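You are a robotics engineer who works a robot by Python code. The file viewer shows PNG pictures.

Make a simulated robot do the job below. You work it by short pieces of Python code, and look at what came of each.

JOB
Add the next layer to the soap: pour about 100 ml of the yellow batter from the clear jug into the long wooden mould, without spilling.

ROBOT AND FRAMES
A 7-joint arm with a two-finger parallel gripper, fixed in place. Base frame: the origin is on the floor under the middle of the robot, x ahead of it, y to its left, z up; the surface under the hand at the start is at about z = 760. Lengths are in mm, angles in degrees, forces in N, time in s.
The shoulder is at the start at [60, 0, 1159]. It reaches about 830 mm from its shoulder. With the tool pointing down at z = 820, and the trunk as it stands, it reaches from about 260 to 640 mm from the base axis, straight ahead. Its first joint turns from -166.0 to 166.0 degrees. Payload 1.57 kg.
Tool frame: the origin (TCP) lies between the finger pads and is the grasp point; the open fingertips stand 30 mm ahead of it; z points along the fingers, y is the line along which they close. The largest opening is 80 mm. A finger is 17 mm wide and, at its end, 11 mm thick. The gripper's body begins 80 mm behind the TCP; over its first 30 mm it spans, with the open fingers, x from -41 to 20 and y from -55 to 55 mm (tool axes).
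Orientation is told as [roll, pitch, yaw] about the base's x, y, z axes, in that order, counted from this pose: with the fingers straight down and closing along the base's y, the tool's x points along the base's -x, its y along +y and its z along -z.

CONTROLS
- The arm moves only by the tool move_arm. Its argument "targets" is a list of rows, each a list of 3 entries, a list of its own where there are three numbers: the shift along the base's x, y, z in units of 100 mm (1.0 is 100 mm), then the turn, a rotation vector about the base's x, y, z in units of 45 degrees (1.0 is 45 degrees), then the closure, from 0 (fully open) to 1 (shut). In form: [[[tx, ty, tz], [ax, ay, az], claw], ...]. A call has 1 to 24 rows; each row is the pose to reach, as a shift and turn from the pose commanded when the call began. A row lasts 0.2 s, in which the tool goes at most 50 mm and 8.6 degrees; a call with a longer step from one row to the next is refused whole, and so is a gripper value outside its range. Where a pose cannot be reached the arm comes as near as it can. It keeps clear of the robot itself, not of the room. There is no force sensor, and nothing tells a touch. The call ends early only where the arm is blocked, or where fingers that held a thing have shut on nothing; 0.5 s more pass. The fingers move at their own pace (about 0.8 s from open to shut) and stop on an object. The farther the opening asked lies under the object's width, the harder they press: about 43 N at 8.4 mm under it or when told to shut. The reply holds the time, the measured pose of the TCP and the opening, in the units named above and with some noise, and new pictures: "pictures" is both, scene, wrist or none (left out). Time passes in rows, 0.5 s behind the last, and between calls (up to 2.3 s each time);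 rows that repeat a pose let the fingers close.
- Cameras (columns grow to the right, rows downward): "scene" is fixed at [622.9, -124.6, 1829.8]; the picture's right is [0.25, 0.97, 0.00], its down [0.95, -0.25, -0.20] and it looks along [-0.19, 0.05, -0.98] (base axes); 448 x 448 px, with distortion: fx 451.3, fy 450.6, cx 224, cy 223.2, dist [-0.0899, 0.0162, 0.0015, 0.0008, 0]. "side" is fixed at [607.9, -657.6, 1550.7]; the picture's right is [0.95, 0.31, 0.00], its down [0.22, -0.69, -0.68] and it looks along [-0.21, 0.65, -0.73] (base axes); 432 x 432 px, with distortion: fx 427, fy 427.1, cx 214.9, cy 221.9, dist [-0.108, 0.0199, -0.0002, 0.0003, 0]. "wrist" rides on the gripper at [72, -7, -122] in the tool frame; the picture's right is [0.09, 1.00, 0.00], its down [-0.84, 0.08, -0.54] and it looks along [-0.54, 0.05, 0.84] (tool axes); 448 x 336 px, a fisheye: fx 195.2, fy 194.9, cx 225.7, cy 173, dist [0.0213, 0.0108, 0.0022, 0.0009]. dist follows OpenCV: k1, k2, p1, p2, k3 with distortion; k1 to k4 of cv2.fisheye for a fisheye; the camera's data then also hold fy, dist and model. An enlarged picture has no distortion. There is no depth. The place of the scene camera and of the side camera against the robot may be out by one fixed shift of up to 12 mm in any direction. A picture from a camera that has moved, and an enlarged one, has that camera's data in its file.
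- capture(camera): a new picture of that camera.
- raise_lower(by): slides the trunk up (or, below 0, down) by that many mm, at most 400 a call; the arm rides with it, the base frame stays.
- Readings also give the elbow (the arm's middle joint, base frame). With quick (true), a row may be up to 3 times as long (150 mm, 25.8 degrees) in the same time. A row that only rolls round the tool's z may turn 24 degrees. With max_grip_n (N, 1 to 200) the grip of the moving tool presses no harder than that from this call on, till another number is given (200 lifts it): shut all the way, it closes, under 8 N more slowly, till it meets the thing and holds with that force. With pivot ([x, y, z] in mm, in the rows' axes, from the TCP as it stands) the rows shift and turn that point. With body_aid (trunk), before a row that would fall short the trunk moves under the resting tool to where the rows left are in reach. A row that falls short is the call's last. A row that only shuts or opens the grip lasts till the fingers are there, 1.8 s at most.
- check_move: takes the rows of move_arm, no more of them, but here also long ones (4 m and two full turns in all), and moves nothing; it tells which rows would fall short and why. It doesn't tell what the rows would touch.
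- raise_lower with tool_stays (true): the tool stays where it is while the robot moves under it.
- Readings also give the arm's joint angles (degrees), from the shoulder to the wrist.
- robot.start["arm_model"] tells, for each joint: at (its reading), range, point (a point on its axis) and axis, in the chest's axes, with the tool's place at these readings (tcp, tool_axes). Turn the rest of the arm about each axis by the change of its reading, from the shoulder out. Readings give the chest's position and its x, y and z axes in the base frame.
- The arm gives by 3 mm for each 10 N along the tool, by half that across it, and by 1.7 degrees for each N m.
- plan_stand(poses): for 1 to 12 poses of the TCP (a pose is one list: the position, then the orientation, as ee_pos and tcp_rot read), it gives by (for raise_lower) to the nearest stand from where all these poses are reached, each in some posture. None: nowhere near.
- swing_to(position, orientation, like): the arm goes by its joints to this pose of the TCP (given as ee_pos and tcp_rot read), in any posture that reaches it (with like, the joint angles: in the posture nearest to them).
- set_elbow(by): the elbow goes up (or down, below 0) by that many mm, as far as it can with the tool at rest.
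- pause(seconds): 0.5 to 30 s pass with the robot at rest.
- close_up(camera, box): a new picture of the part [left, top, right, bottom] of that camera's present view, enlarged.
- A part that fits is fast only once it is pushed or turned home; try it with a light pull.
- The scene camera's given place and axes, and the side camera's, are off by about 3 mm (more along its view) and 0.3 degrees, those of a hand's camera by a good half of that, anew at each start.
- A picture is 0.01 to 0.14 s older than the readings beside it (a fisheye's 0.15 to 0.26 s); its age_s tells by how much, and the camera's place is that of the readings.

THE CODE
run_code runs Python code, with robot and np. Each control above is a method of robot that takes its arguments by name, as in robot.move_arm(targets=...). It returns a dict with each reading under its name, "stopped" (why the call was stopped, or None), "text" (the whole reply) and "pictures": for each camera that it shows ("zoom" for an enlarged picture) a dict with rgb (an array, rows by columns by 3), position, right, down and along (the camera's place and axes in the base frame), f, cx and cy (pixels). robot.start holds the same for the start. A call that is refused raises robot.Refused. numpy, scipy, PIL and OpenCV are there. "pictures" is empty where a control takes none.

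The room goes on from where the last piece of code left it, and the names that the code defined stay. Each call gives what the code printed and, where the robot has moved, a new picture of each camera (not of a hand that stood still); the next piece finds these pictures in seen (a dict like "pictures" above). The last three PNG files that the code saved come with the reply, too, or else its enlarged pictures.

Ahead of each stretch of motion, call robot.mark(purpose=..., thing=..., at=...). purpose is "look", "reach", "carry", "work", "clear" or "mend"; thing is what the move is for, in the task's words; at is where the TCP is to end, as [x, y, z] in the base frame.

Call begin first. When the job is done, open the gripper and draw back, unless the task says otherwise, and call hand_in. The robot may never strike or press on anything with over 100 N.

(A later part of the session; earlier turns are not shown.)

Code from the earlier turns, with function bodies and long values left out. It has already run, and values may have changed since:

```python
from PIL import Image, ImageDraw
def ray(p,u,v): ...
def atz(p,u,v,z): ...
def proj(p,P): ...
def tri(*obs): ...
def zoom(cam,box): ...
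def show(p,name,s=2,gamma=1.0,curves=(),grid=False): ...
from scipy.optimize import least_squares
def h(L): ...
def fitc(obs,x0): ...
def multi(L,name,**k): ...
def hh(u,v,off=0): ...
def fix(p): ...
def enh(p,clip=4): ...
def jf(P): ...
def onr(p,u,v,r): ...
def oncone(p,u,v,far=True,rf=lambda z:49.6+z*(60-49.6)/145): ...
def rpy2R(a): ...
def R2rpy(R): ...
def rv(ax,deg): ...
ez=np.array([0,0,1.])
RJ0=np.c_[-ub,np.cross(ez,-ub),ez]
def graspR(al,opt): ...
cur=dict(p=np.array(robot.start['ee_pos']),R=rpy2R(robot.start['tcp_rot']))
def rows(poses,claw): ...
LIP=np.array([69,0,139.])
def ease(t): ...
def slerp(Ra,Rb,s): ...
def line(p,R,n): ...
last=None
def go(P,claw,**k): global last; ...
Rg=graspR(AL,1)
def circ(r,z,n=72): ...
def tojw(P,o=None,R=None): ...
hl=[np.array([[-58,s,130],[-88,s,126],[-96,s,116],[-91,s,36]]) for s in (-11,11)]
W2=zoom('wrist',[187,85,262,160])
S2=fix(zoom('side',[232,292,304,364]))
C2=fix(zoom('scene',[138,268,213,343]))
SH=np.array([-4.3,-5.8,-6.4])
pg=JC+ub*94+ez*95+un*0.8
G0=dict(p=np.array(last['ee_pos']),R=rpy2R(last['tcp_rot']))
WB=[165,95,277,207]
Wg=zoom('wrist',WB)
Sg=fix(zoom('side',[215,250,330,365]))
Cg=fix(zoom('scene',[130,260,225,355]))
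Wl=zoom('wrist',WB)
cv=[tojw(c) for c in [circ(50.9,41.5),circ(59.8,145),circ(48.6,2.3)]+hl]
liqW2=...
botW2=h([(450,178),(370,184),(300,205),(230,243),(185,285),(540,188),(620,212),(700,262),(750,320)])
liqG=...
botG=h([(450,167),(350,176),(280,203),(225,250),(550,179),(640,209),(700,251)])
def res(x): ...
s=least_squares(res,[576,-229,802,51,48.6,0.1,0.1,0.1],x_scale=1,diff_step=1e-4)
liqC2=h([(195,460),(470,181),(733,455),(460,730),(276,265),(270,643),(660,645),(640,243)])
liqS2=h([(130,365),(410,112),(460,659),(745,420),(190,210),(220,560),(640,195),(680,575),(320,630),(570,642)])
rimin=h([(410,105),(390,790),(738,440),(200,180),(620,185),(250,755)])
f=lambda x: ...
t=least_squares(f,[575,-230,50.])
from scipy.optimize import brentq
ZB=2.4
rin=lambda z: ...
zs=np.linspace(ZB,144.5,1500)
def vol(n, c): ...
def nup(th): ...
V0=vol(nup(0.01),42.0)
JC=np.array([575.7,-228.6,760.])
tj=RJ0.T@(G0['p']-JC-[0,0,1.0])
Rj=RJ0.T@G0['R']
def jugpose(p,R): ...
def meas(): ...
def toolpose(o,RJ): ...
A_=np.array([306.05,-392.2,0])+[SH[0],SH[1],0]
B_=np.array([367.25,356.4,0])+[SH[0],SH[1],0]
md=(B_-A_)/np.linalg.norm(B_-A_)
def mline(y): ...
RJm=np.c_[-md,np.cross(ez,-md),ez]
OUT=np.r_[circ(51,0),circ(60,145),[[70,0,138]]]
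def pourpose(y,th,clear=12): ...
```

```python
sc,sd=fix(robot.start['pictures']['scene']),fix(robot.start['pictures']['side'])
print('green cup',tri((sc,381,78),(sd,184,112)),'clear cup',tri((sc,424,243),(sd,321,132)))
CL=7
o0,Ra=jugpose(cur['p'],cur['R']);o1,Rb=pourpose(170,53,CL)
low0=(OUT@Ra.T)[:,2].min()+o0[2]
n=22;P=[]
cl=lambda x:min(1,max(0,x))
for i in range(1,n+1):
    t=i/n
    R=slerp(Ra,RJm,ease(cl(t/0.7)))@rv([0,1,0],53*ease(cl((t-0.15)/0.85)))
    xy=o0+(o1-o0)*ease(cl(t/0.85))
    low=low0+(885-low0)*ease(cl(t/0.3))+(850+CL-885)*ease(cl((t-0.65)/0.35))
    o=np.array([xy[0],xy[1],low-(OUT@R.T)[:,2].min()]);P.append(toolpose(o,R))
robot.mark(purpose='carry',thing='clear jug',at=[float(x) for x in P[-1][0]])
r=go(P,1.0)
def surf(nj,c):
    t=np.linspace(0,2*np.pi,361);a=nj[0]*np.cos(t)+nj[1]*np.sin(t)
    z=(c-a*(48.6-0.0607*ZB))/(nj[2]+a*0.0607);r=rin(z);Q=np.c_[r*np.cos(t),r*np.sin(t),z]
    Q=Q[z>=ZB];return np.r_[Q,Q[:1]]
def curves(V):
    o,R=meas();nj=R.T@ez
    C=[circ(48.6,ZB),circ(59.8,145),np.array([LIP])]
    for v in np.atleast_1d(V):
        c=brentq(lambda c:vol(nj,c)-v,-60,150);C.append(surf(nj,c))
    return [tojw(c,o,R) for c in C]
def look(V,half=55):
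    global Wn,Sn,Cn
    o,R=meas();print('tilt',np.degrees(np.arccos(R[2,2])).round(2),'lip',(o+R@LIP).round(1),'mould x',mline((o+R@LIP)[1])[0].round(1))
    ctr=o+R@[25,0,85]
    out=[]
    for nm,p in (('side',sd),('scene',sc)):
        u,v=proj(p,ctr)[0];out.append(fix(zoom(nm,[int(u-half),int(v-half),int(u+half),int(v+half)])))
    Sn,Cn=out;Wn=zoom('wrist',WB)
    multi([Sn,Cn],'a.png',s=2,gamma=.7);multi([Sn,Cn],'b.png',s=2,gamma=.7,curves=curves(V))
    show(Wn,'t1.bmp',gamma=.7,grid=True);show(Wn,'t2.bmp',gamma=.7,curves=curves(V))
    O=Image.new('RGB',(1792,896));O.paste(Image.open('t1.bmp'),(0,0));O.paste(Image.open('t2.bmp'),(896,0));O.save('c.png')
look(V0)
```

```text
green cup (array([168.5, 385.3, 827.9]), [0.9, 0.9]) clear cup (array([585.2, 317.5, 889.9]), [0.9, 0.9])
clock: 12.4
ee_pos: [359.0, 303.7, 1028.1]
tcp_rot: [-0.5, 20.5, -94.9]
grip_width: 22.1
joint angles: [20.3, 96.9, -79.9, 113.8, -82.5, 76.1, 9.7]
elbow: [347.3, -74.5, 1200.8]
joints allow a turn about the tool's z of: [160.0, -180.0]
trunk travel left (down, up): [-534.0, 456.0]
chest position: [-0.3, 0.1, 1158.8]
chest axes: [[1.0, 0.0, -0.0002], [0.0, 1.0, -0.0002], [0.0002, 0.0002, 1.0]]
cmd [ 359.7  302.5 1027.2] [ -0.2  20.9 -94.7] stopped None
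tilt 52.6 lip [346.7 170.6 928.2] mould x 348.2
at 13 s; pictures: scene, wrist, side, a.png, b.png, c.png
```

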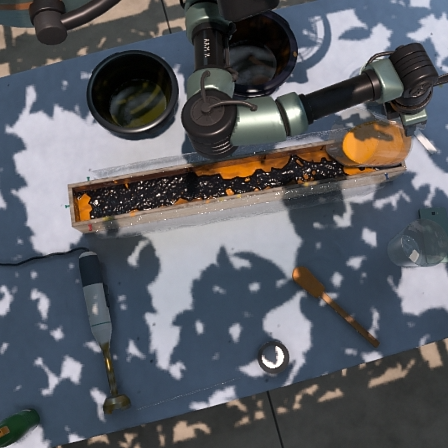

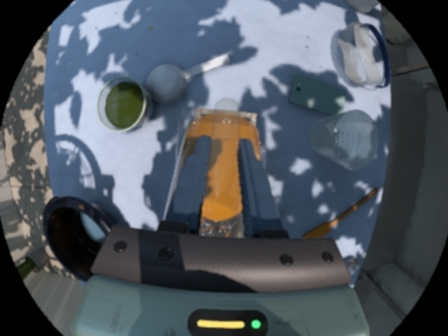

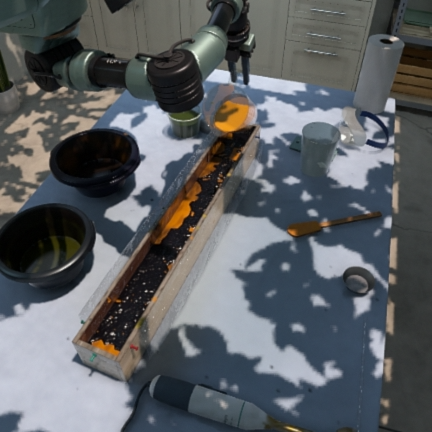

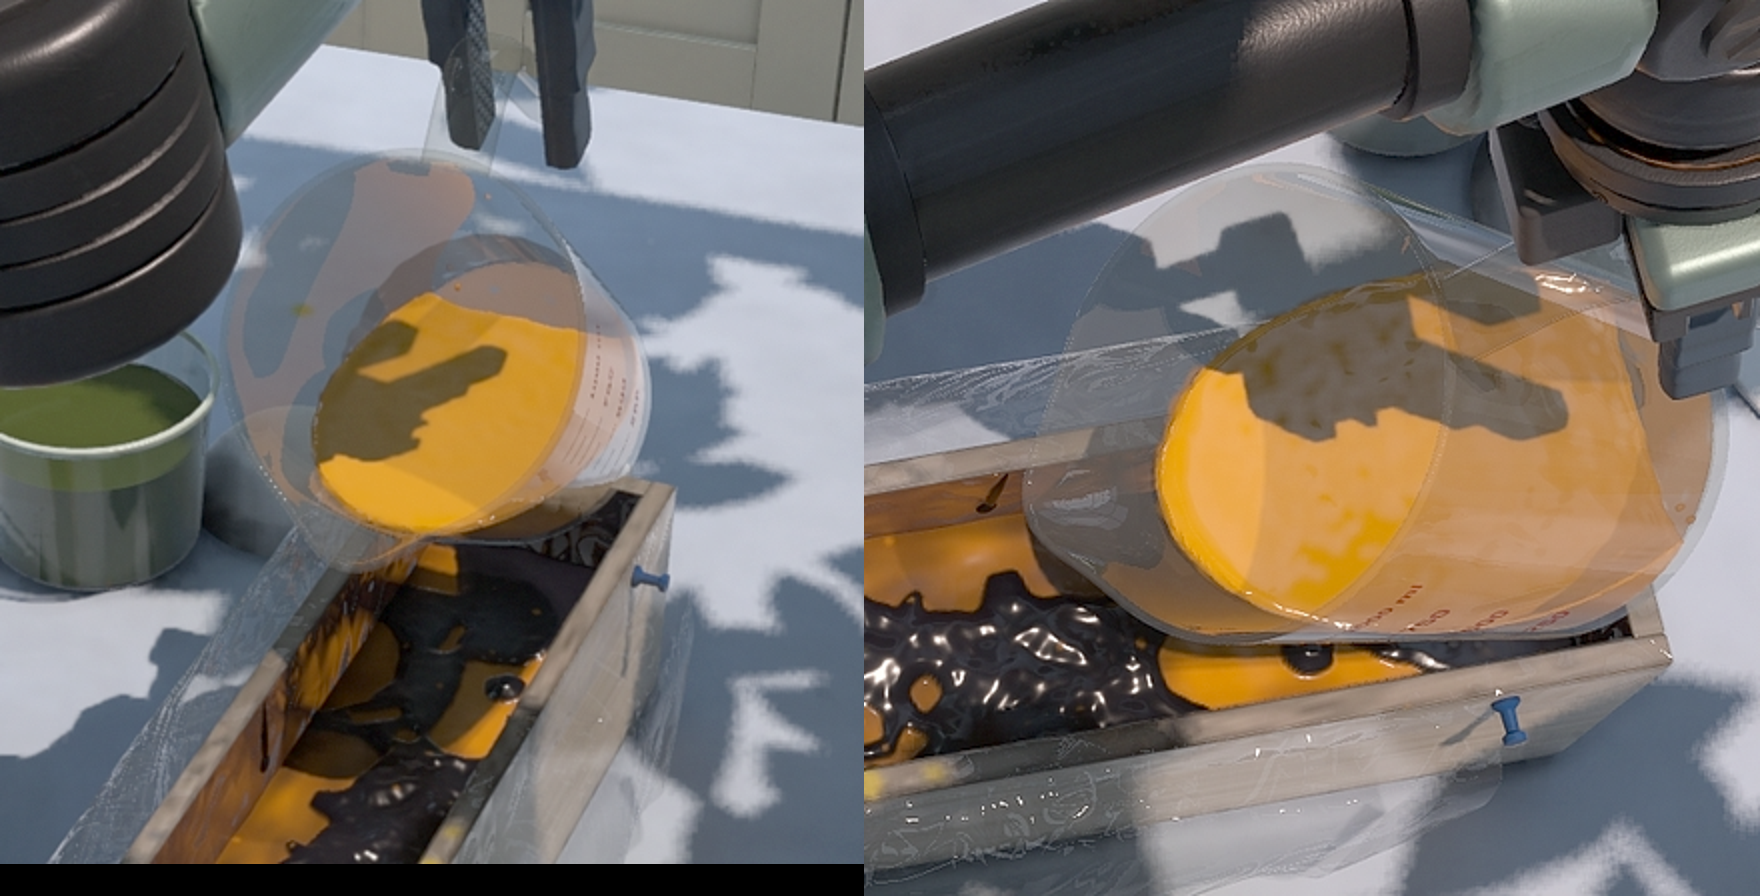

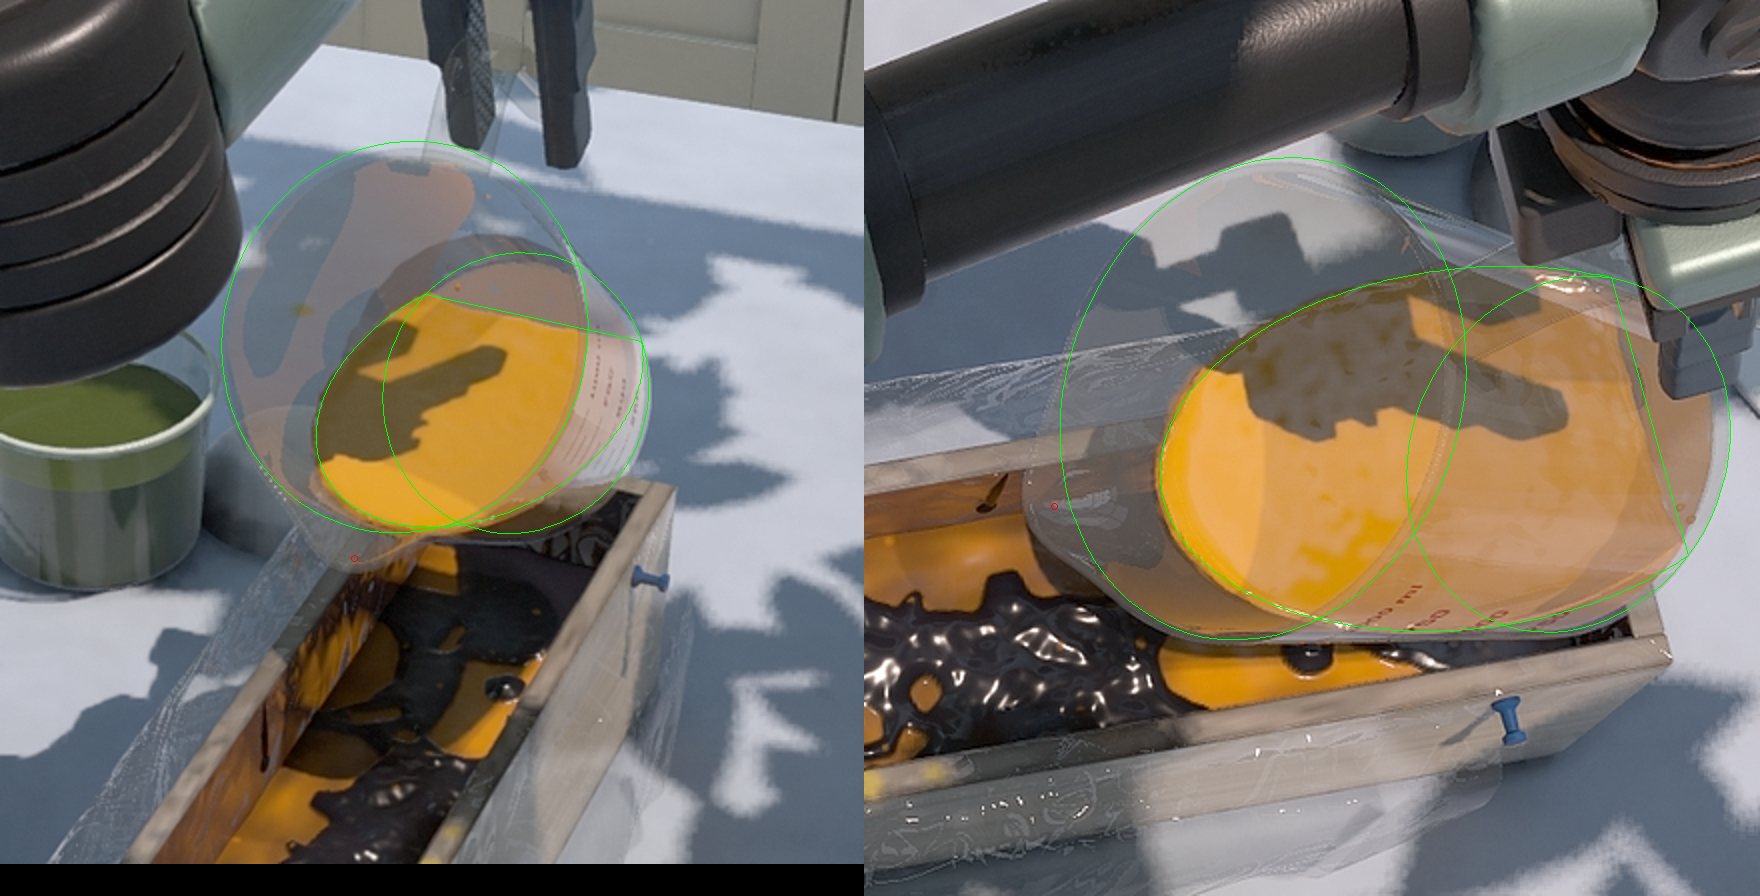

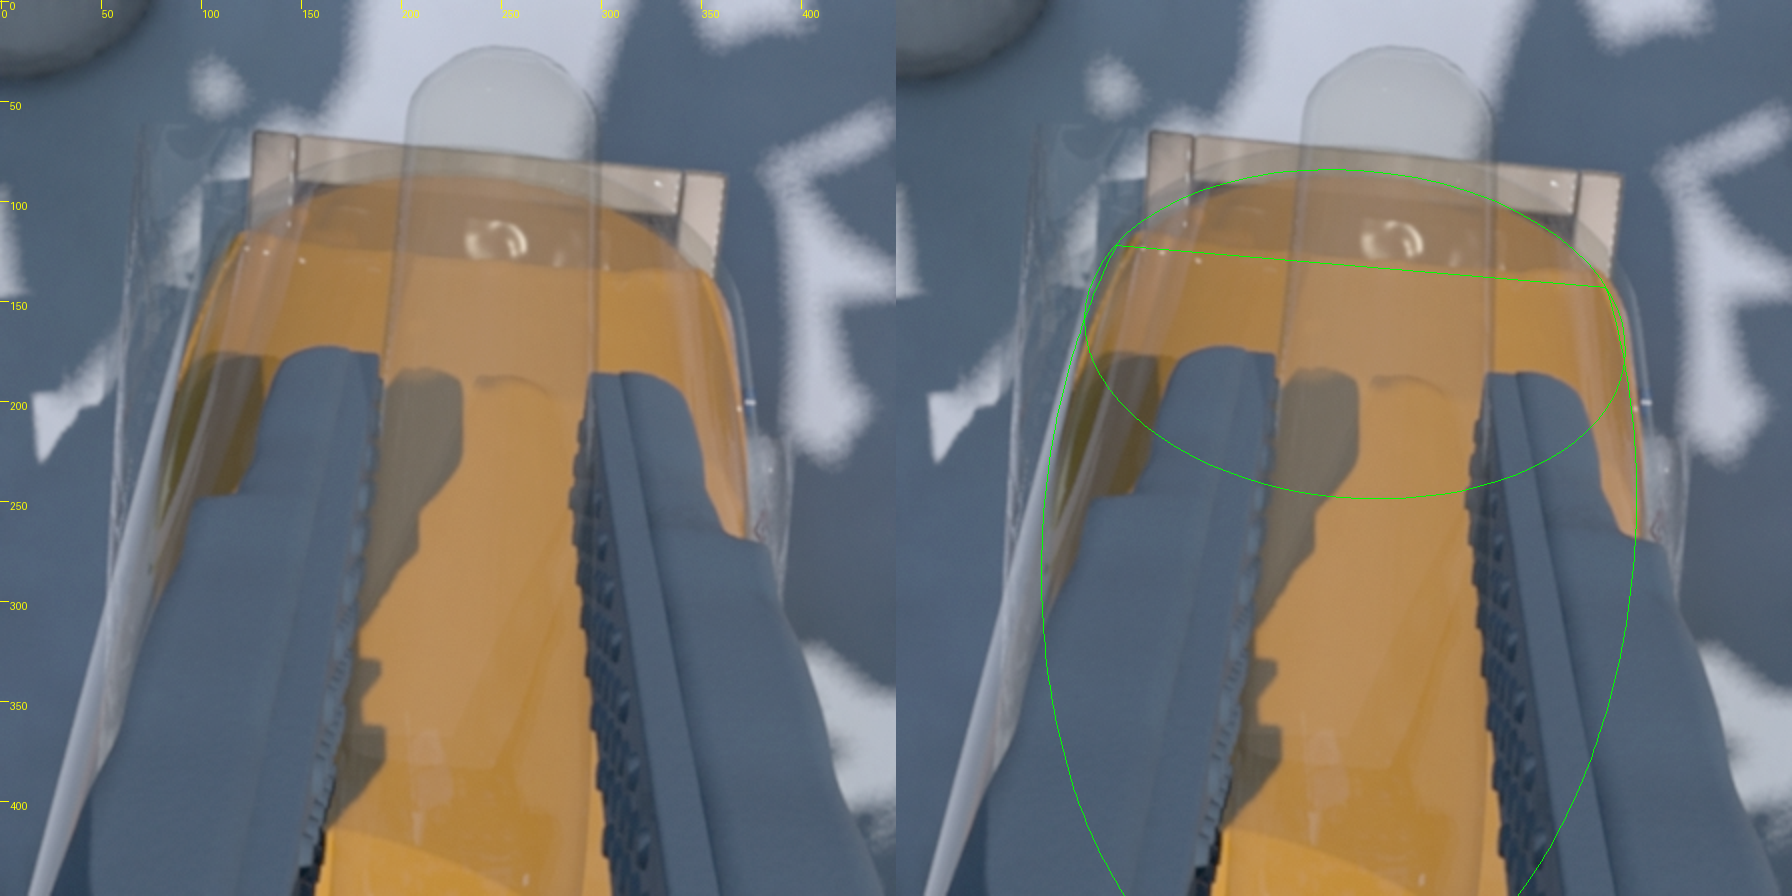

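```python
hist=[dict(W=Wn,S=Sn,C=Cn,m=meas())]
st=dict(y=170,th=53)
def pour(y,th,n,thf=ease,clear=None):
    P=[toolpose(*pourpose(st['y']+(y-st['y'])*ease(i/n),st['th']+(th-st['th'])*thf(i/n),CL)) for i in range(1,n+1)]
    robot.mark(purpose='work',thing='yellow batter into the long wooden mould',at=[float(x) for x in P[-1][0]])
    r=go(P,1.0,pictures='none');st.update(y=y,th=th);return r
pour(160,62,9)
look([V0,V0-50]);hist.append(dict(W=Wn,S=Sn,C=Cn,m=meas()))
```

```text
clock: 15.6
ee_pos: [356.9, 273.5, 1027.5]
tcp_rot: [-0.5, 29.5, -94.9]
grip_width: 22.1
joint angles: [31.8, 91.2, -78.2, 123.2, -85.5, 69.8, 7.2]
elbow: [331.5, -130.9, 1167.4]
joints allow a turn about the tool's z of: [160.0, -180.0]
trunk travel left (down, up): [-534.0, 456.0]
chest position: [-0.3, -0.0, 1158.8]
chest axes: [[1.0, 0.0, -0.0003], [0.0, 1.0, -0.0001], [0.0003, 0.0001, 1.0]]
cmd [ 357.5  275.1 1026.8] [ -0.2  29.9 -94.7] stopped None
tilt 61.6 lip [346.  157.6 907.9] mould x 347.2
at 17 s; pictures: scene, wrist, side, a.png, b.png, c.png
```

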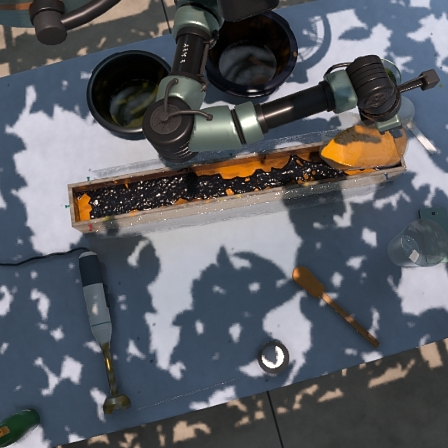

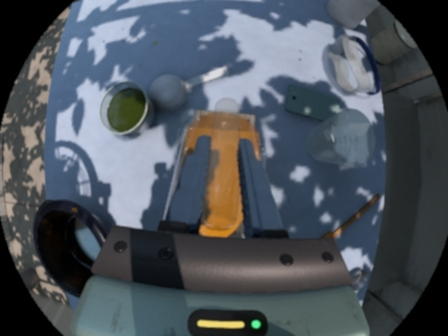

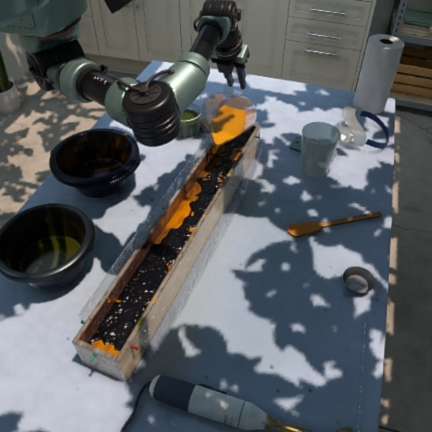

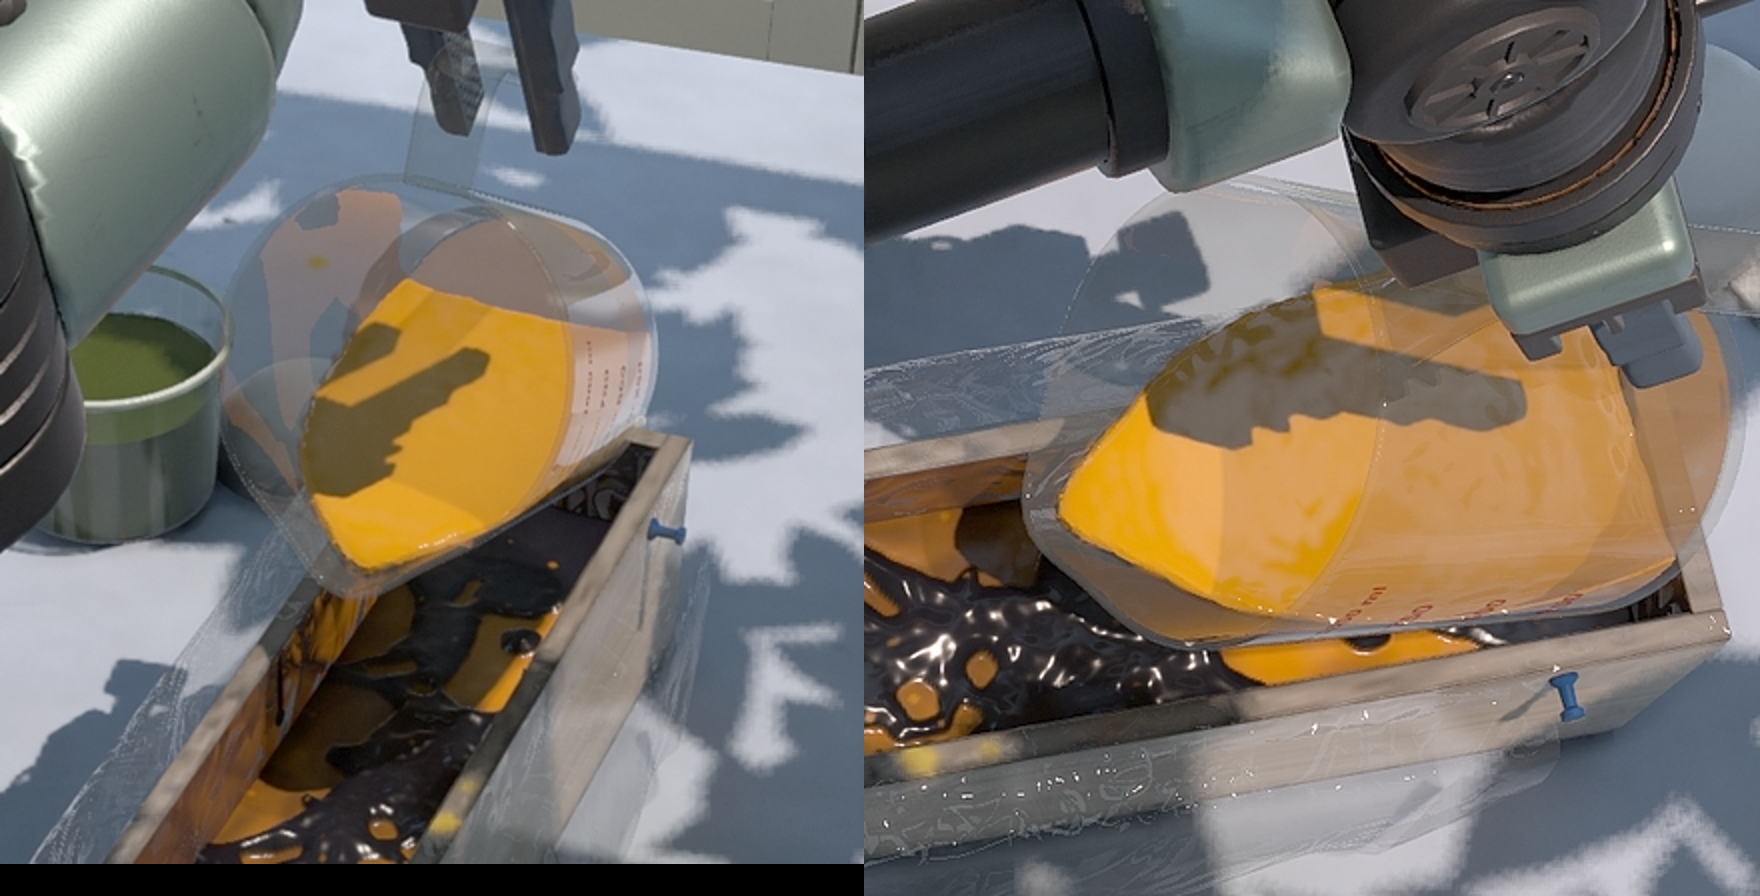

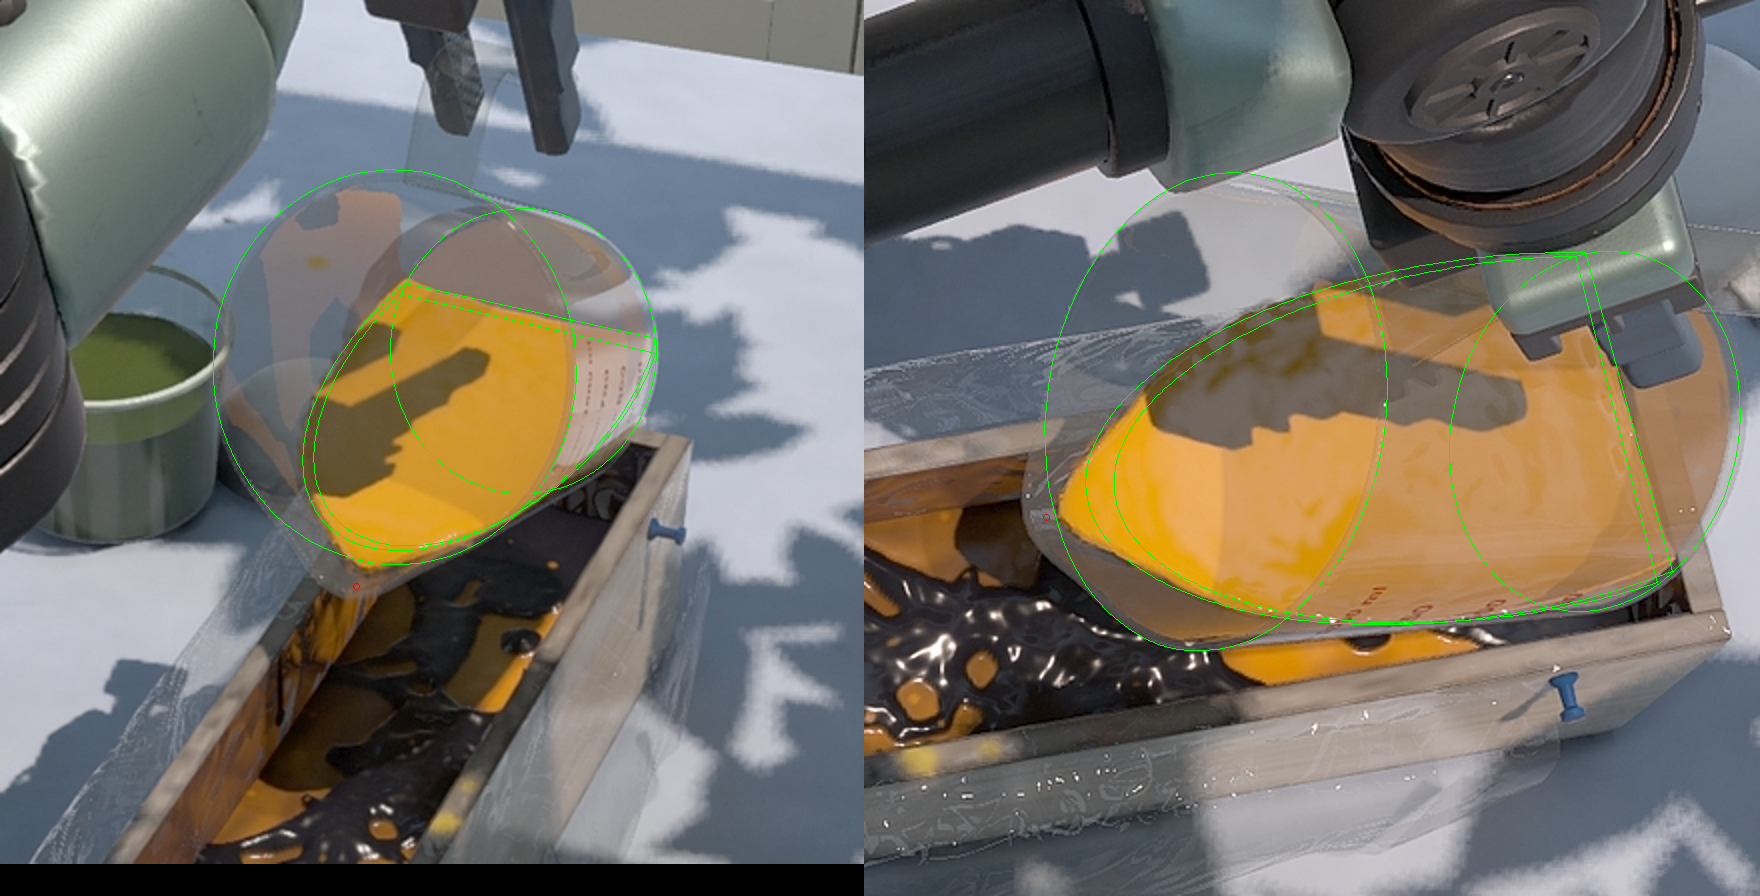

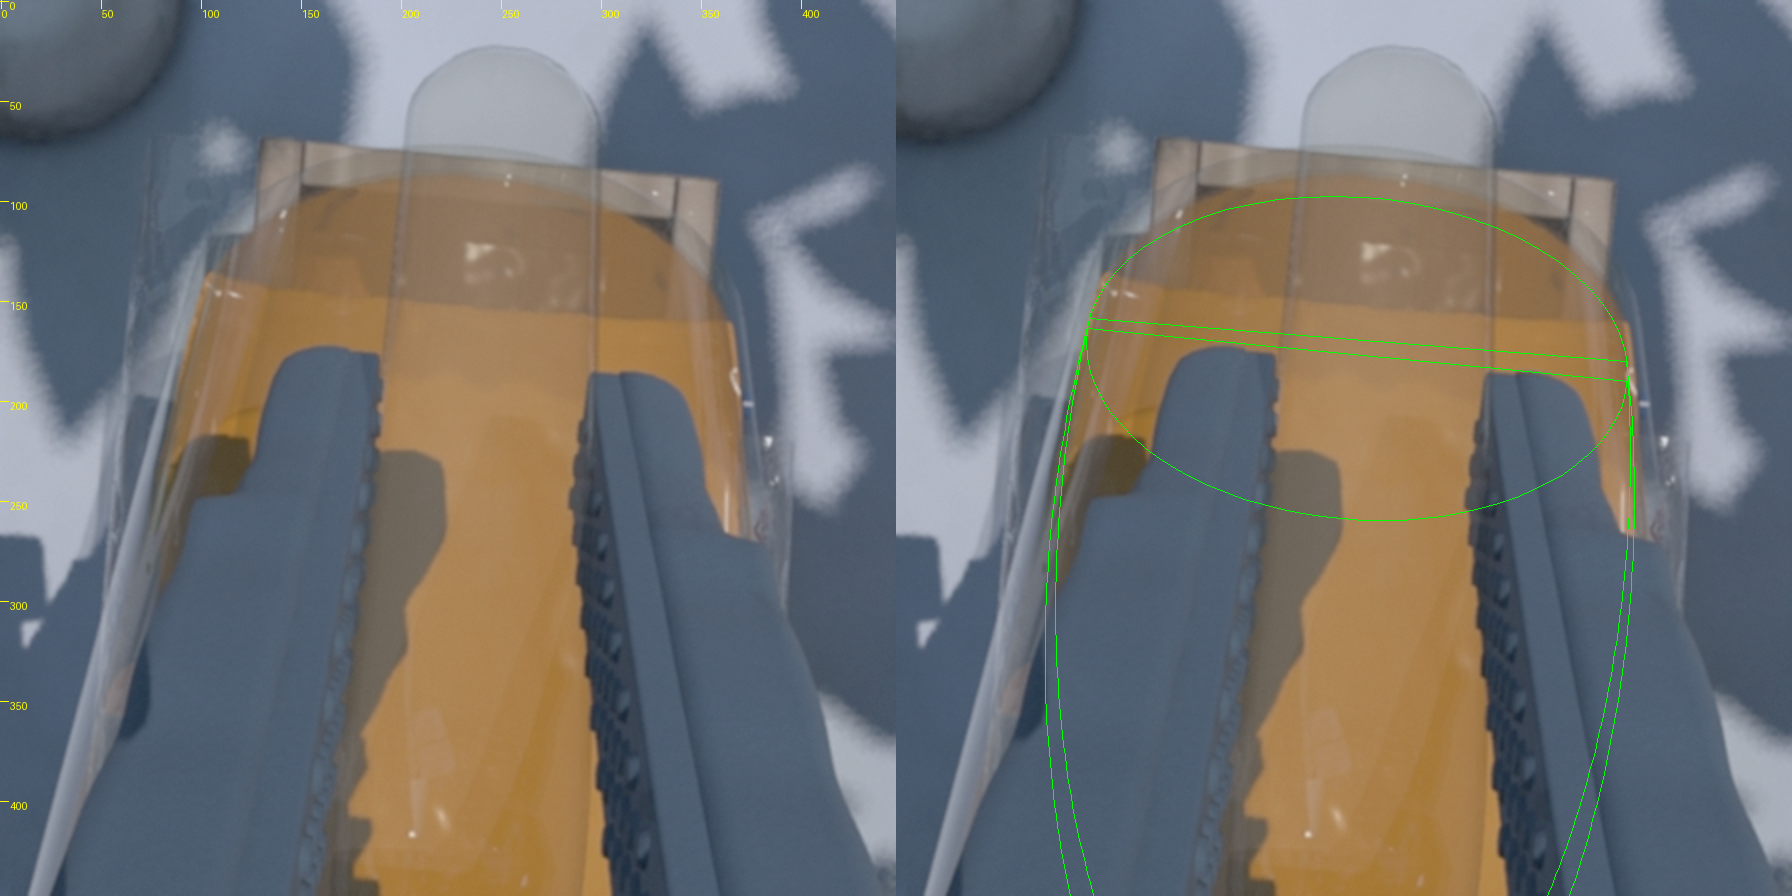

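```python
# wrist camera in the jug frame (rigid grip)
Oj=np.array([s.x[0],s.x[1],760.]) if len(s.x)==8 else None
WJ=dict(f=Wg['f'],cx=Wg['cx'],cy=Wg['cy'],position=RJ0.T@(Wg['position']+s.x[5:8]-Oj),right=RJ0.T@Wg['right'],down=RJ0.T@Wg['down'],along=RJ0.T@Wg['along'])
print(WJ)
from scipy.ndimage import gaussian_filter
def edge(W,lo=105,hi=215):
    im=W['rgb'].astype(float);g=gaussian_filter(im[...,0]+im[...,1]*0.5,(1.2,2),order=(1,0))
    return [(u,lo+int(np.argmax(g[lo:hi,u]))) for u in list(range(120,190,10))+list(range(210,290,10))+list(range(310,360,10))]
def gauge(W,th,pts=None):
    e=edge(W) if pts is None else pts
    X=np.array([atz(WJ,u,v,ZB) for u,v in e]);x=np.median(X[:,0]);n=nup(th)
    return x.round(2),round(vol(n,n@[x,0,ZB]),1),X[:,0].round(1)
for H in hist:
    th=np.degrees(np.arccos(H['m'][1][2,2]));print(th,gauge(H['W'],th))
c=robot.capture(camera='wrist');print(c['text'])
look([V0]);print(gauge(Wn,61.6))
print(Wn['position'],Wn['along'],hist[-1]['W']['position'],hist[-1]['W']['along'])
```

```text
{'f': 720.7, 'cx': 243.6, 'cy': 315.2, 'position': array([-216.77193711,   -4.06675287,  159.27782163]), 'right': array([-0.07264462,  0.99605512, -0.0523    ]), 'down': array([0.42224461, 0.07826555, 0.9031    ]), 'along': array([ 0.90356699,  0.04356   , -0.4262    ])}
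52.60078446384782 (np.float64(-28.11), np.float64(318.6), array([-28.7, -28.7, -28.1, -24.1, -27. , -27. , -26.9, -27.3, -27.2,
       -27.2,   9.4, -37.2, -35.3, -27. , -31.4, -40.6, -39.2, -36.9,
       -28.6, -28.1]))
61.60065829572377 (np.float64(-15.17), np.float64(309.2), array([-16.4, -15.8, -34.9, -15.1, -15. , -14.4, -14.4, -14.7, -14.7,
       -15.2, -31.1, -14.5, -15. , -14.9, -15.4, -15.2, -39.2, -36.9,
       -15.5, -16. ]))
taken
tilt 61.6 lip [346.  157.6 907.9] mould x 347.2
(np.float64(-13.82), np.float64(294.2), array([-14.8, -14.7, -33. , -14.6, -13.4, -13.3, -12.7, -13.6, -13.6,
       -12.9, -28.6, -13.4, -13.3, -12.7, -12.6, -14.1, -14. , -36.9,
       -15. , -14.9]))
[ 353.8  278.7 1167.7] [ 0.0371 -0.0503 -0.9981] [ 353.7  278.5 1167.5] [ 0.0379 -0.05   -0.9981]
at 20 s; pictures: a.png, b.png, c.png
```

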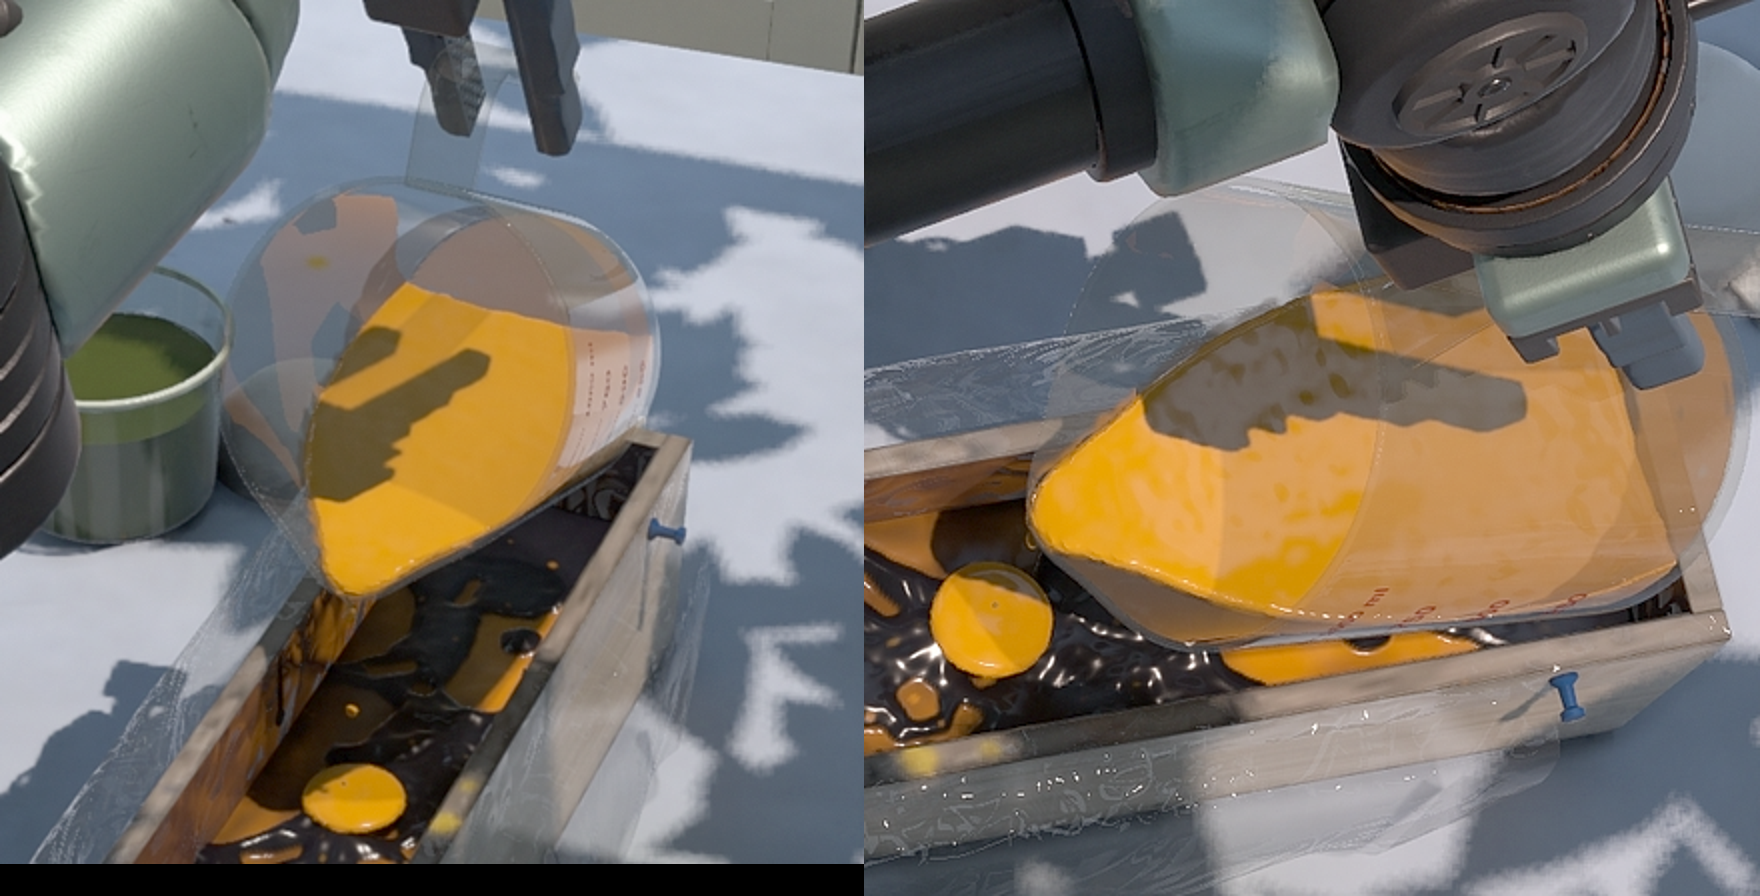

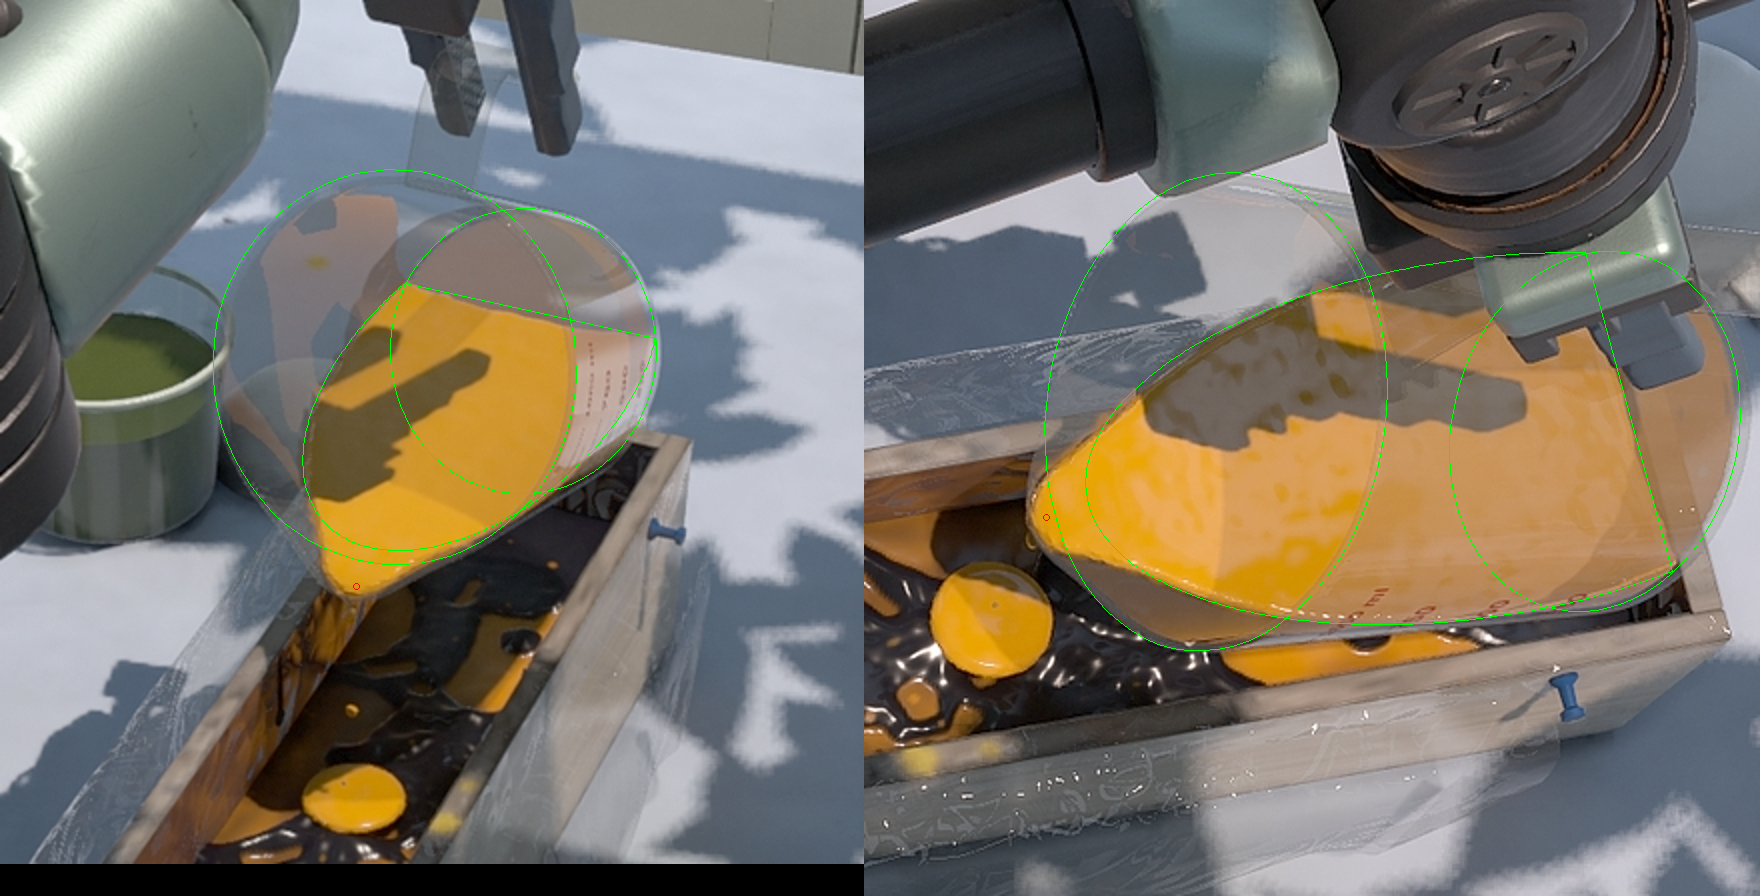

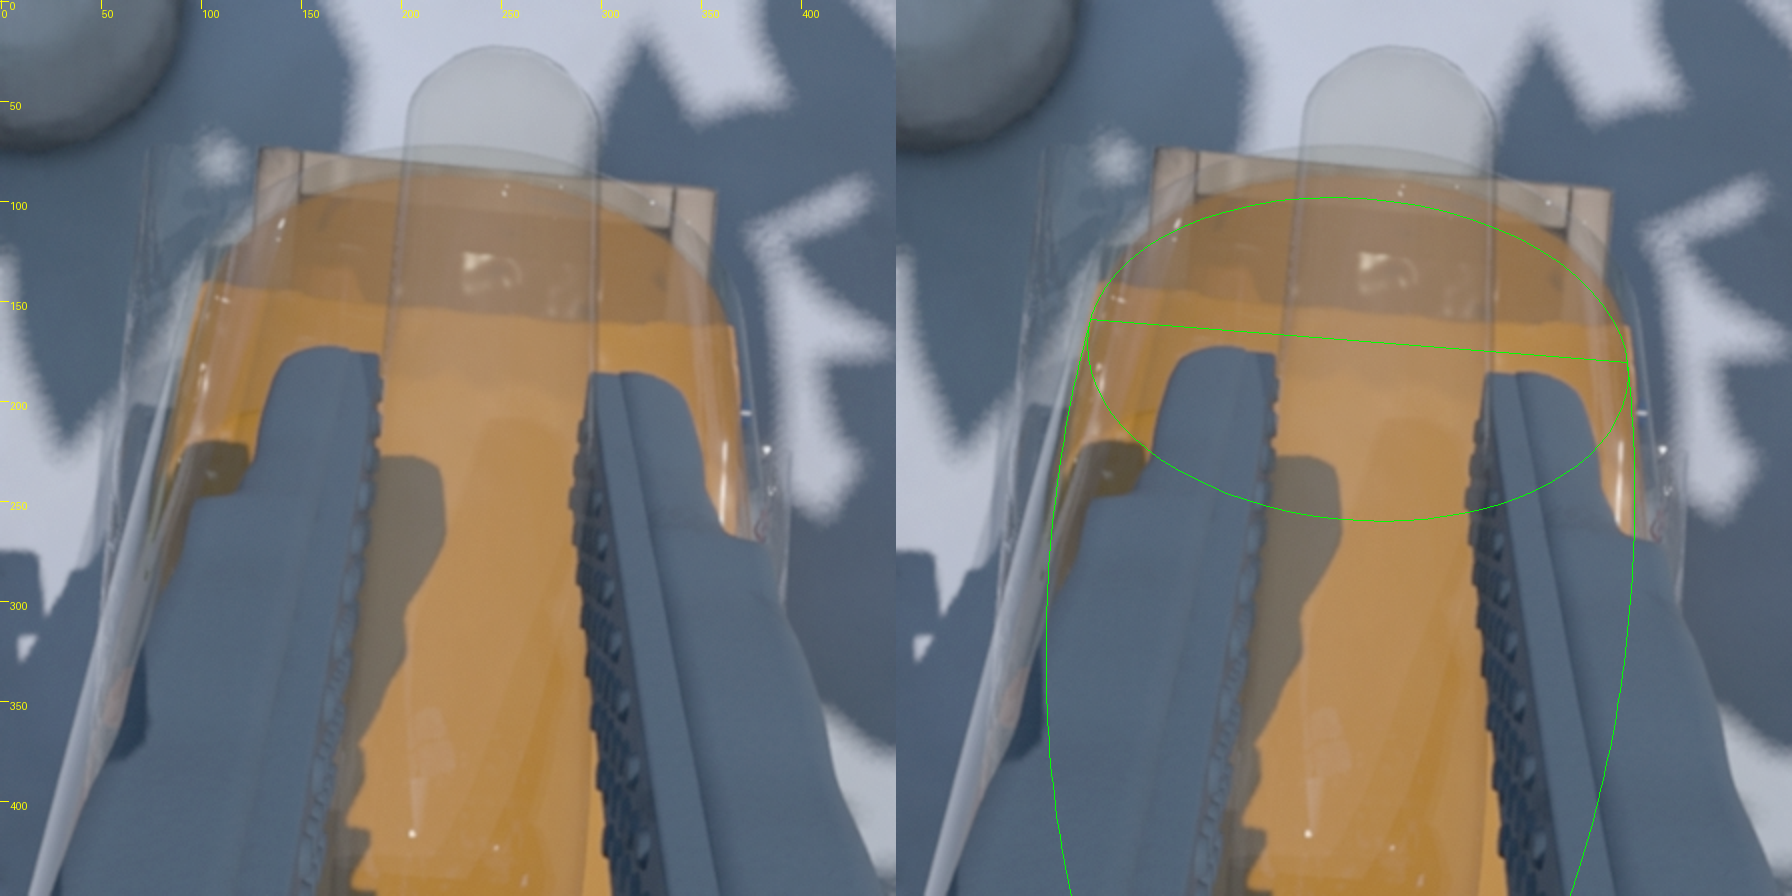

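```python
from scipy.ndimage import map_coordinates
def gauge(W,th,lo=-22,hi=12):
    im=W['rgb'].astype(float);g=gaussian_filter(im[...,0]+im[...,1]*0.5,(1.5,1.5),order=(1,0))
    xs=np.arange(lo,hi,0.1);ys=np.linspace(-38,38,120);sc_=[]
    for x in xs:
        q=proj(WJ,np.c_[np.full_like(ys,x),ys,np.full_like(ys,ZB)]);sc_.append(np.clip(map_coordinates(g,[q[:,1],q[:,0]],order=1),0,14).mean())
    x=xs[np.argmax(sc_)];n=nup(th);return round(x,2),round(vol(n,n@[x,0,ZB]),1)
def tiltW(W):
    A=np.c_[W['right'],W['down'],W['along']]@np.linalg.inv(np.c_[WJ['right'],WJ['down'],WJ['along']]);return float(np.degrees(np.arccos(A[2,2])))
hist.append(dict(W=Wn,S=Sn,C=Cn,m=meas()))
for H in hist: print(tiltW(H['W']),gauge(H['W'],tiltW(H['W']),lo=-30),H['W']['cx'],H['W']['cy'],H['W']['f'])
pour(-30,65.4,24,thf=lambda t:1-(1-t)**1.6)
look([V0-50]);hist.append(dict(W=Wn,S=Sn,C=Cn,m=meas()));print(tiltW(Wn),gauge(Wn,tiltW(Wn)))
```

```text
52.74948117629822 (np.float64(-27.3), np.float64(313.0)) 243.6 315.2 720.7
62.056789841968424 (np.float64(-15.0), np.float64(314.2)) 243.6 315.2 720.7
62.03650112722096 (np.float64(-13.5), np.float64(296.9)) 243.6 315.2 720.7
clock: 25.3
ee_pos: [341.7, 77.3, 1025.5]
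tcp_rot: [-0.4, 33.3, -94.8]
grip_width: 22.1
joint angles: [74.3, 79.4, -73.1, 135.8, -71.5, 78.9, -23.6]
elbow: [170.8, -276.1, 1112.2]
joints allow a turn about the tool's z of: [200.0, -150.0]
trunk travel left (down, up): [-534.0, 456.0]
chest position: [-0.3, -0.0, 1158.8]
chest axes: [[1.0, 0.0, -0.0003], [0.0, 1.0, -0.0001], [0.0003, 0.0001, 1.0]]
cmd [ 341.3   77.8 1025.6] [ -0.2  33.3 -94.7] stopped None
tilt 65.4 lip [331.8 -30.5 898.4] mould x 331.8
65.36056637765286 (np.float64(-7.9), np.float64(282.4))
at 26 s; pictures: scene, wrist, side, a.png, b.png, c.png
```

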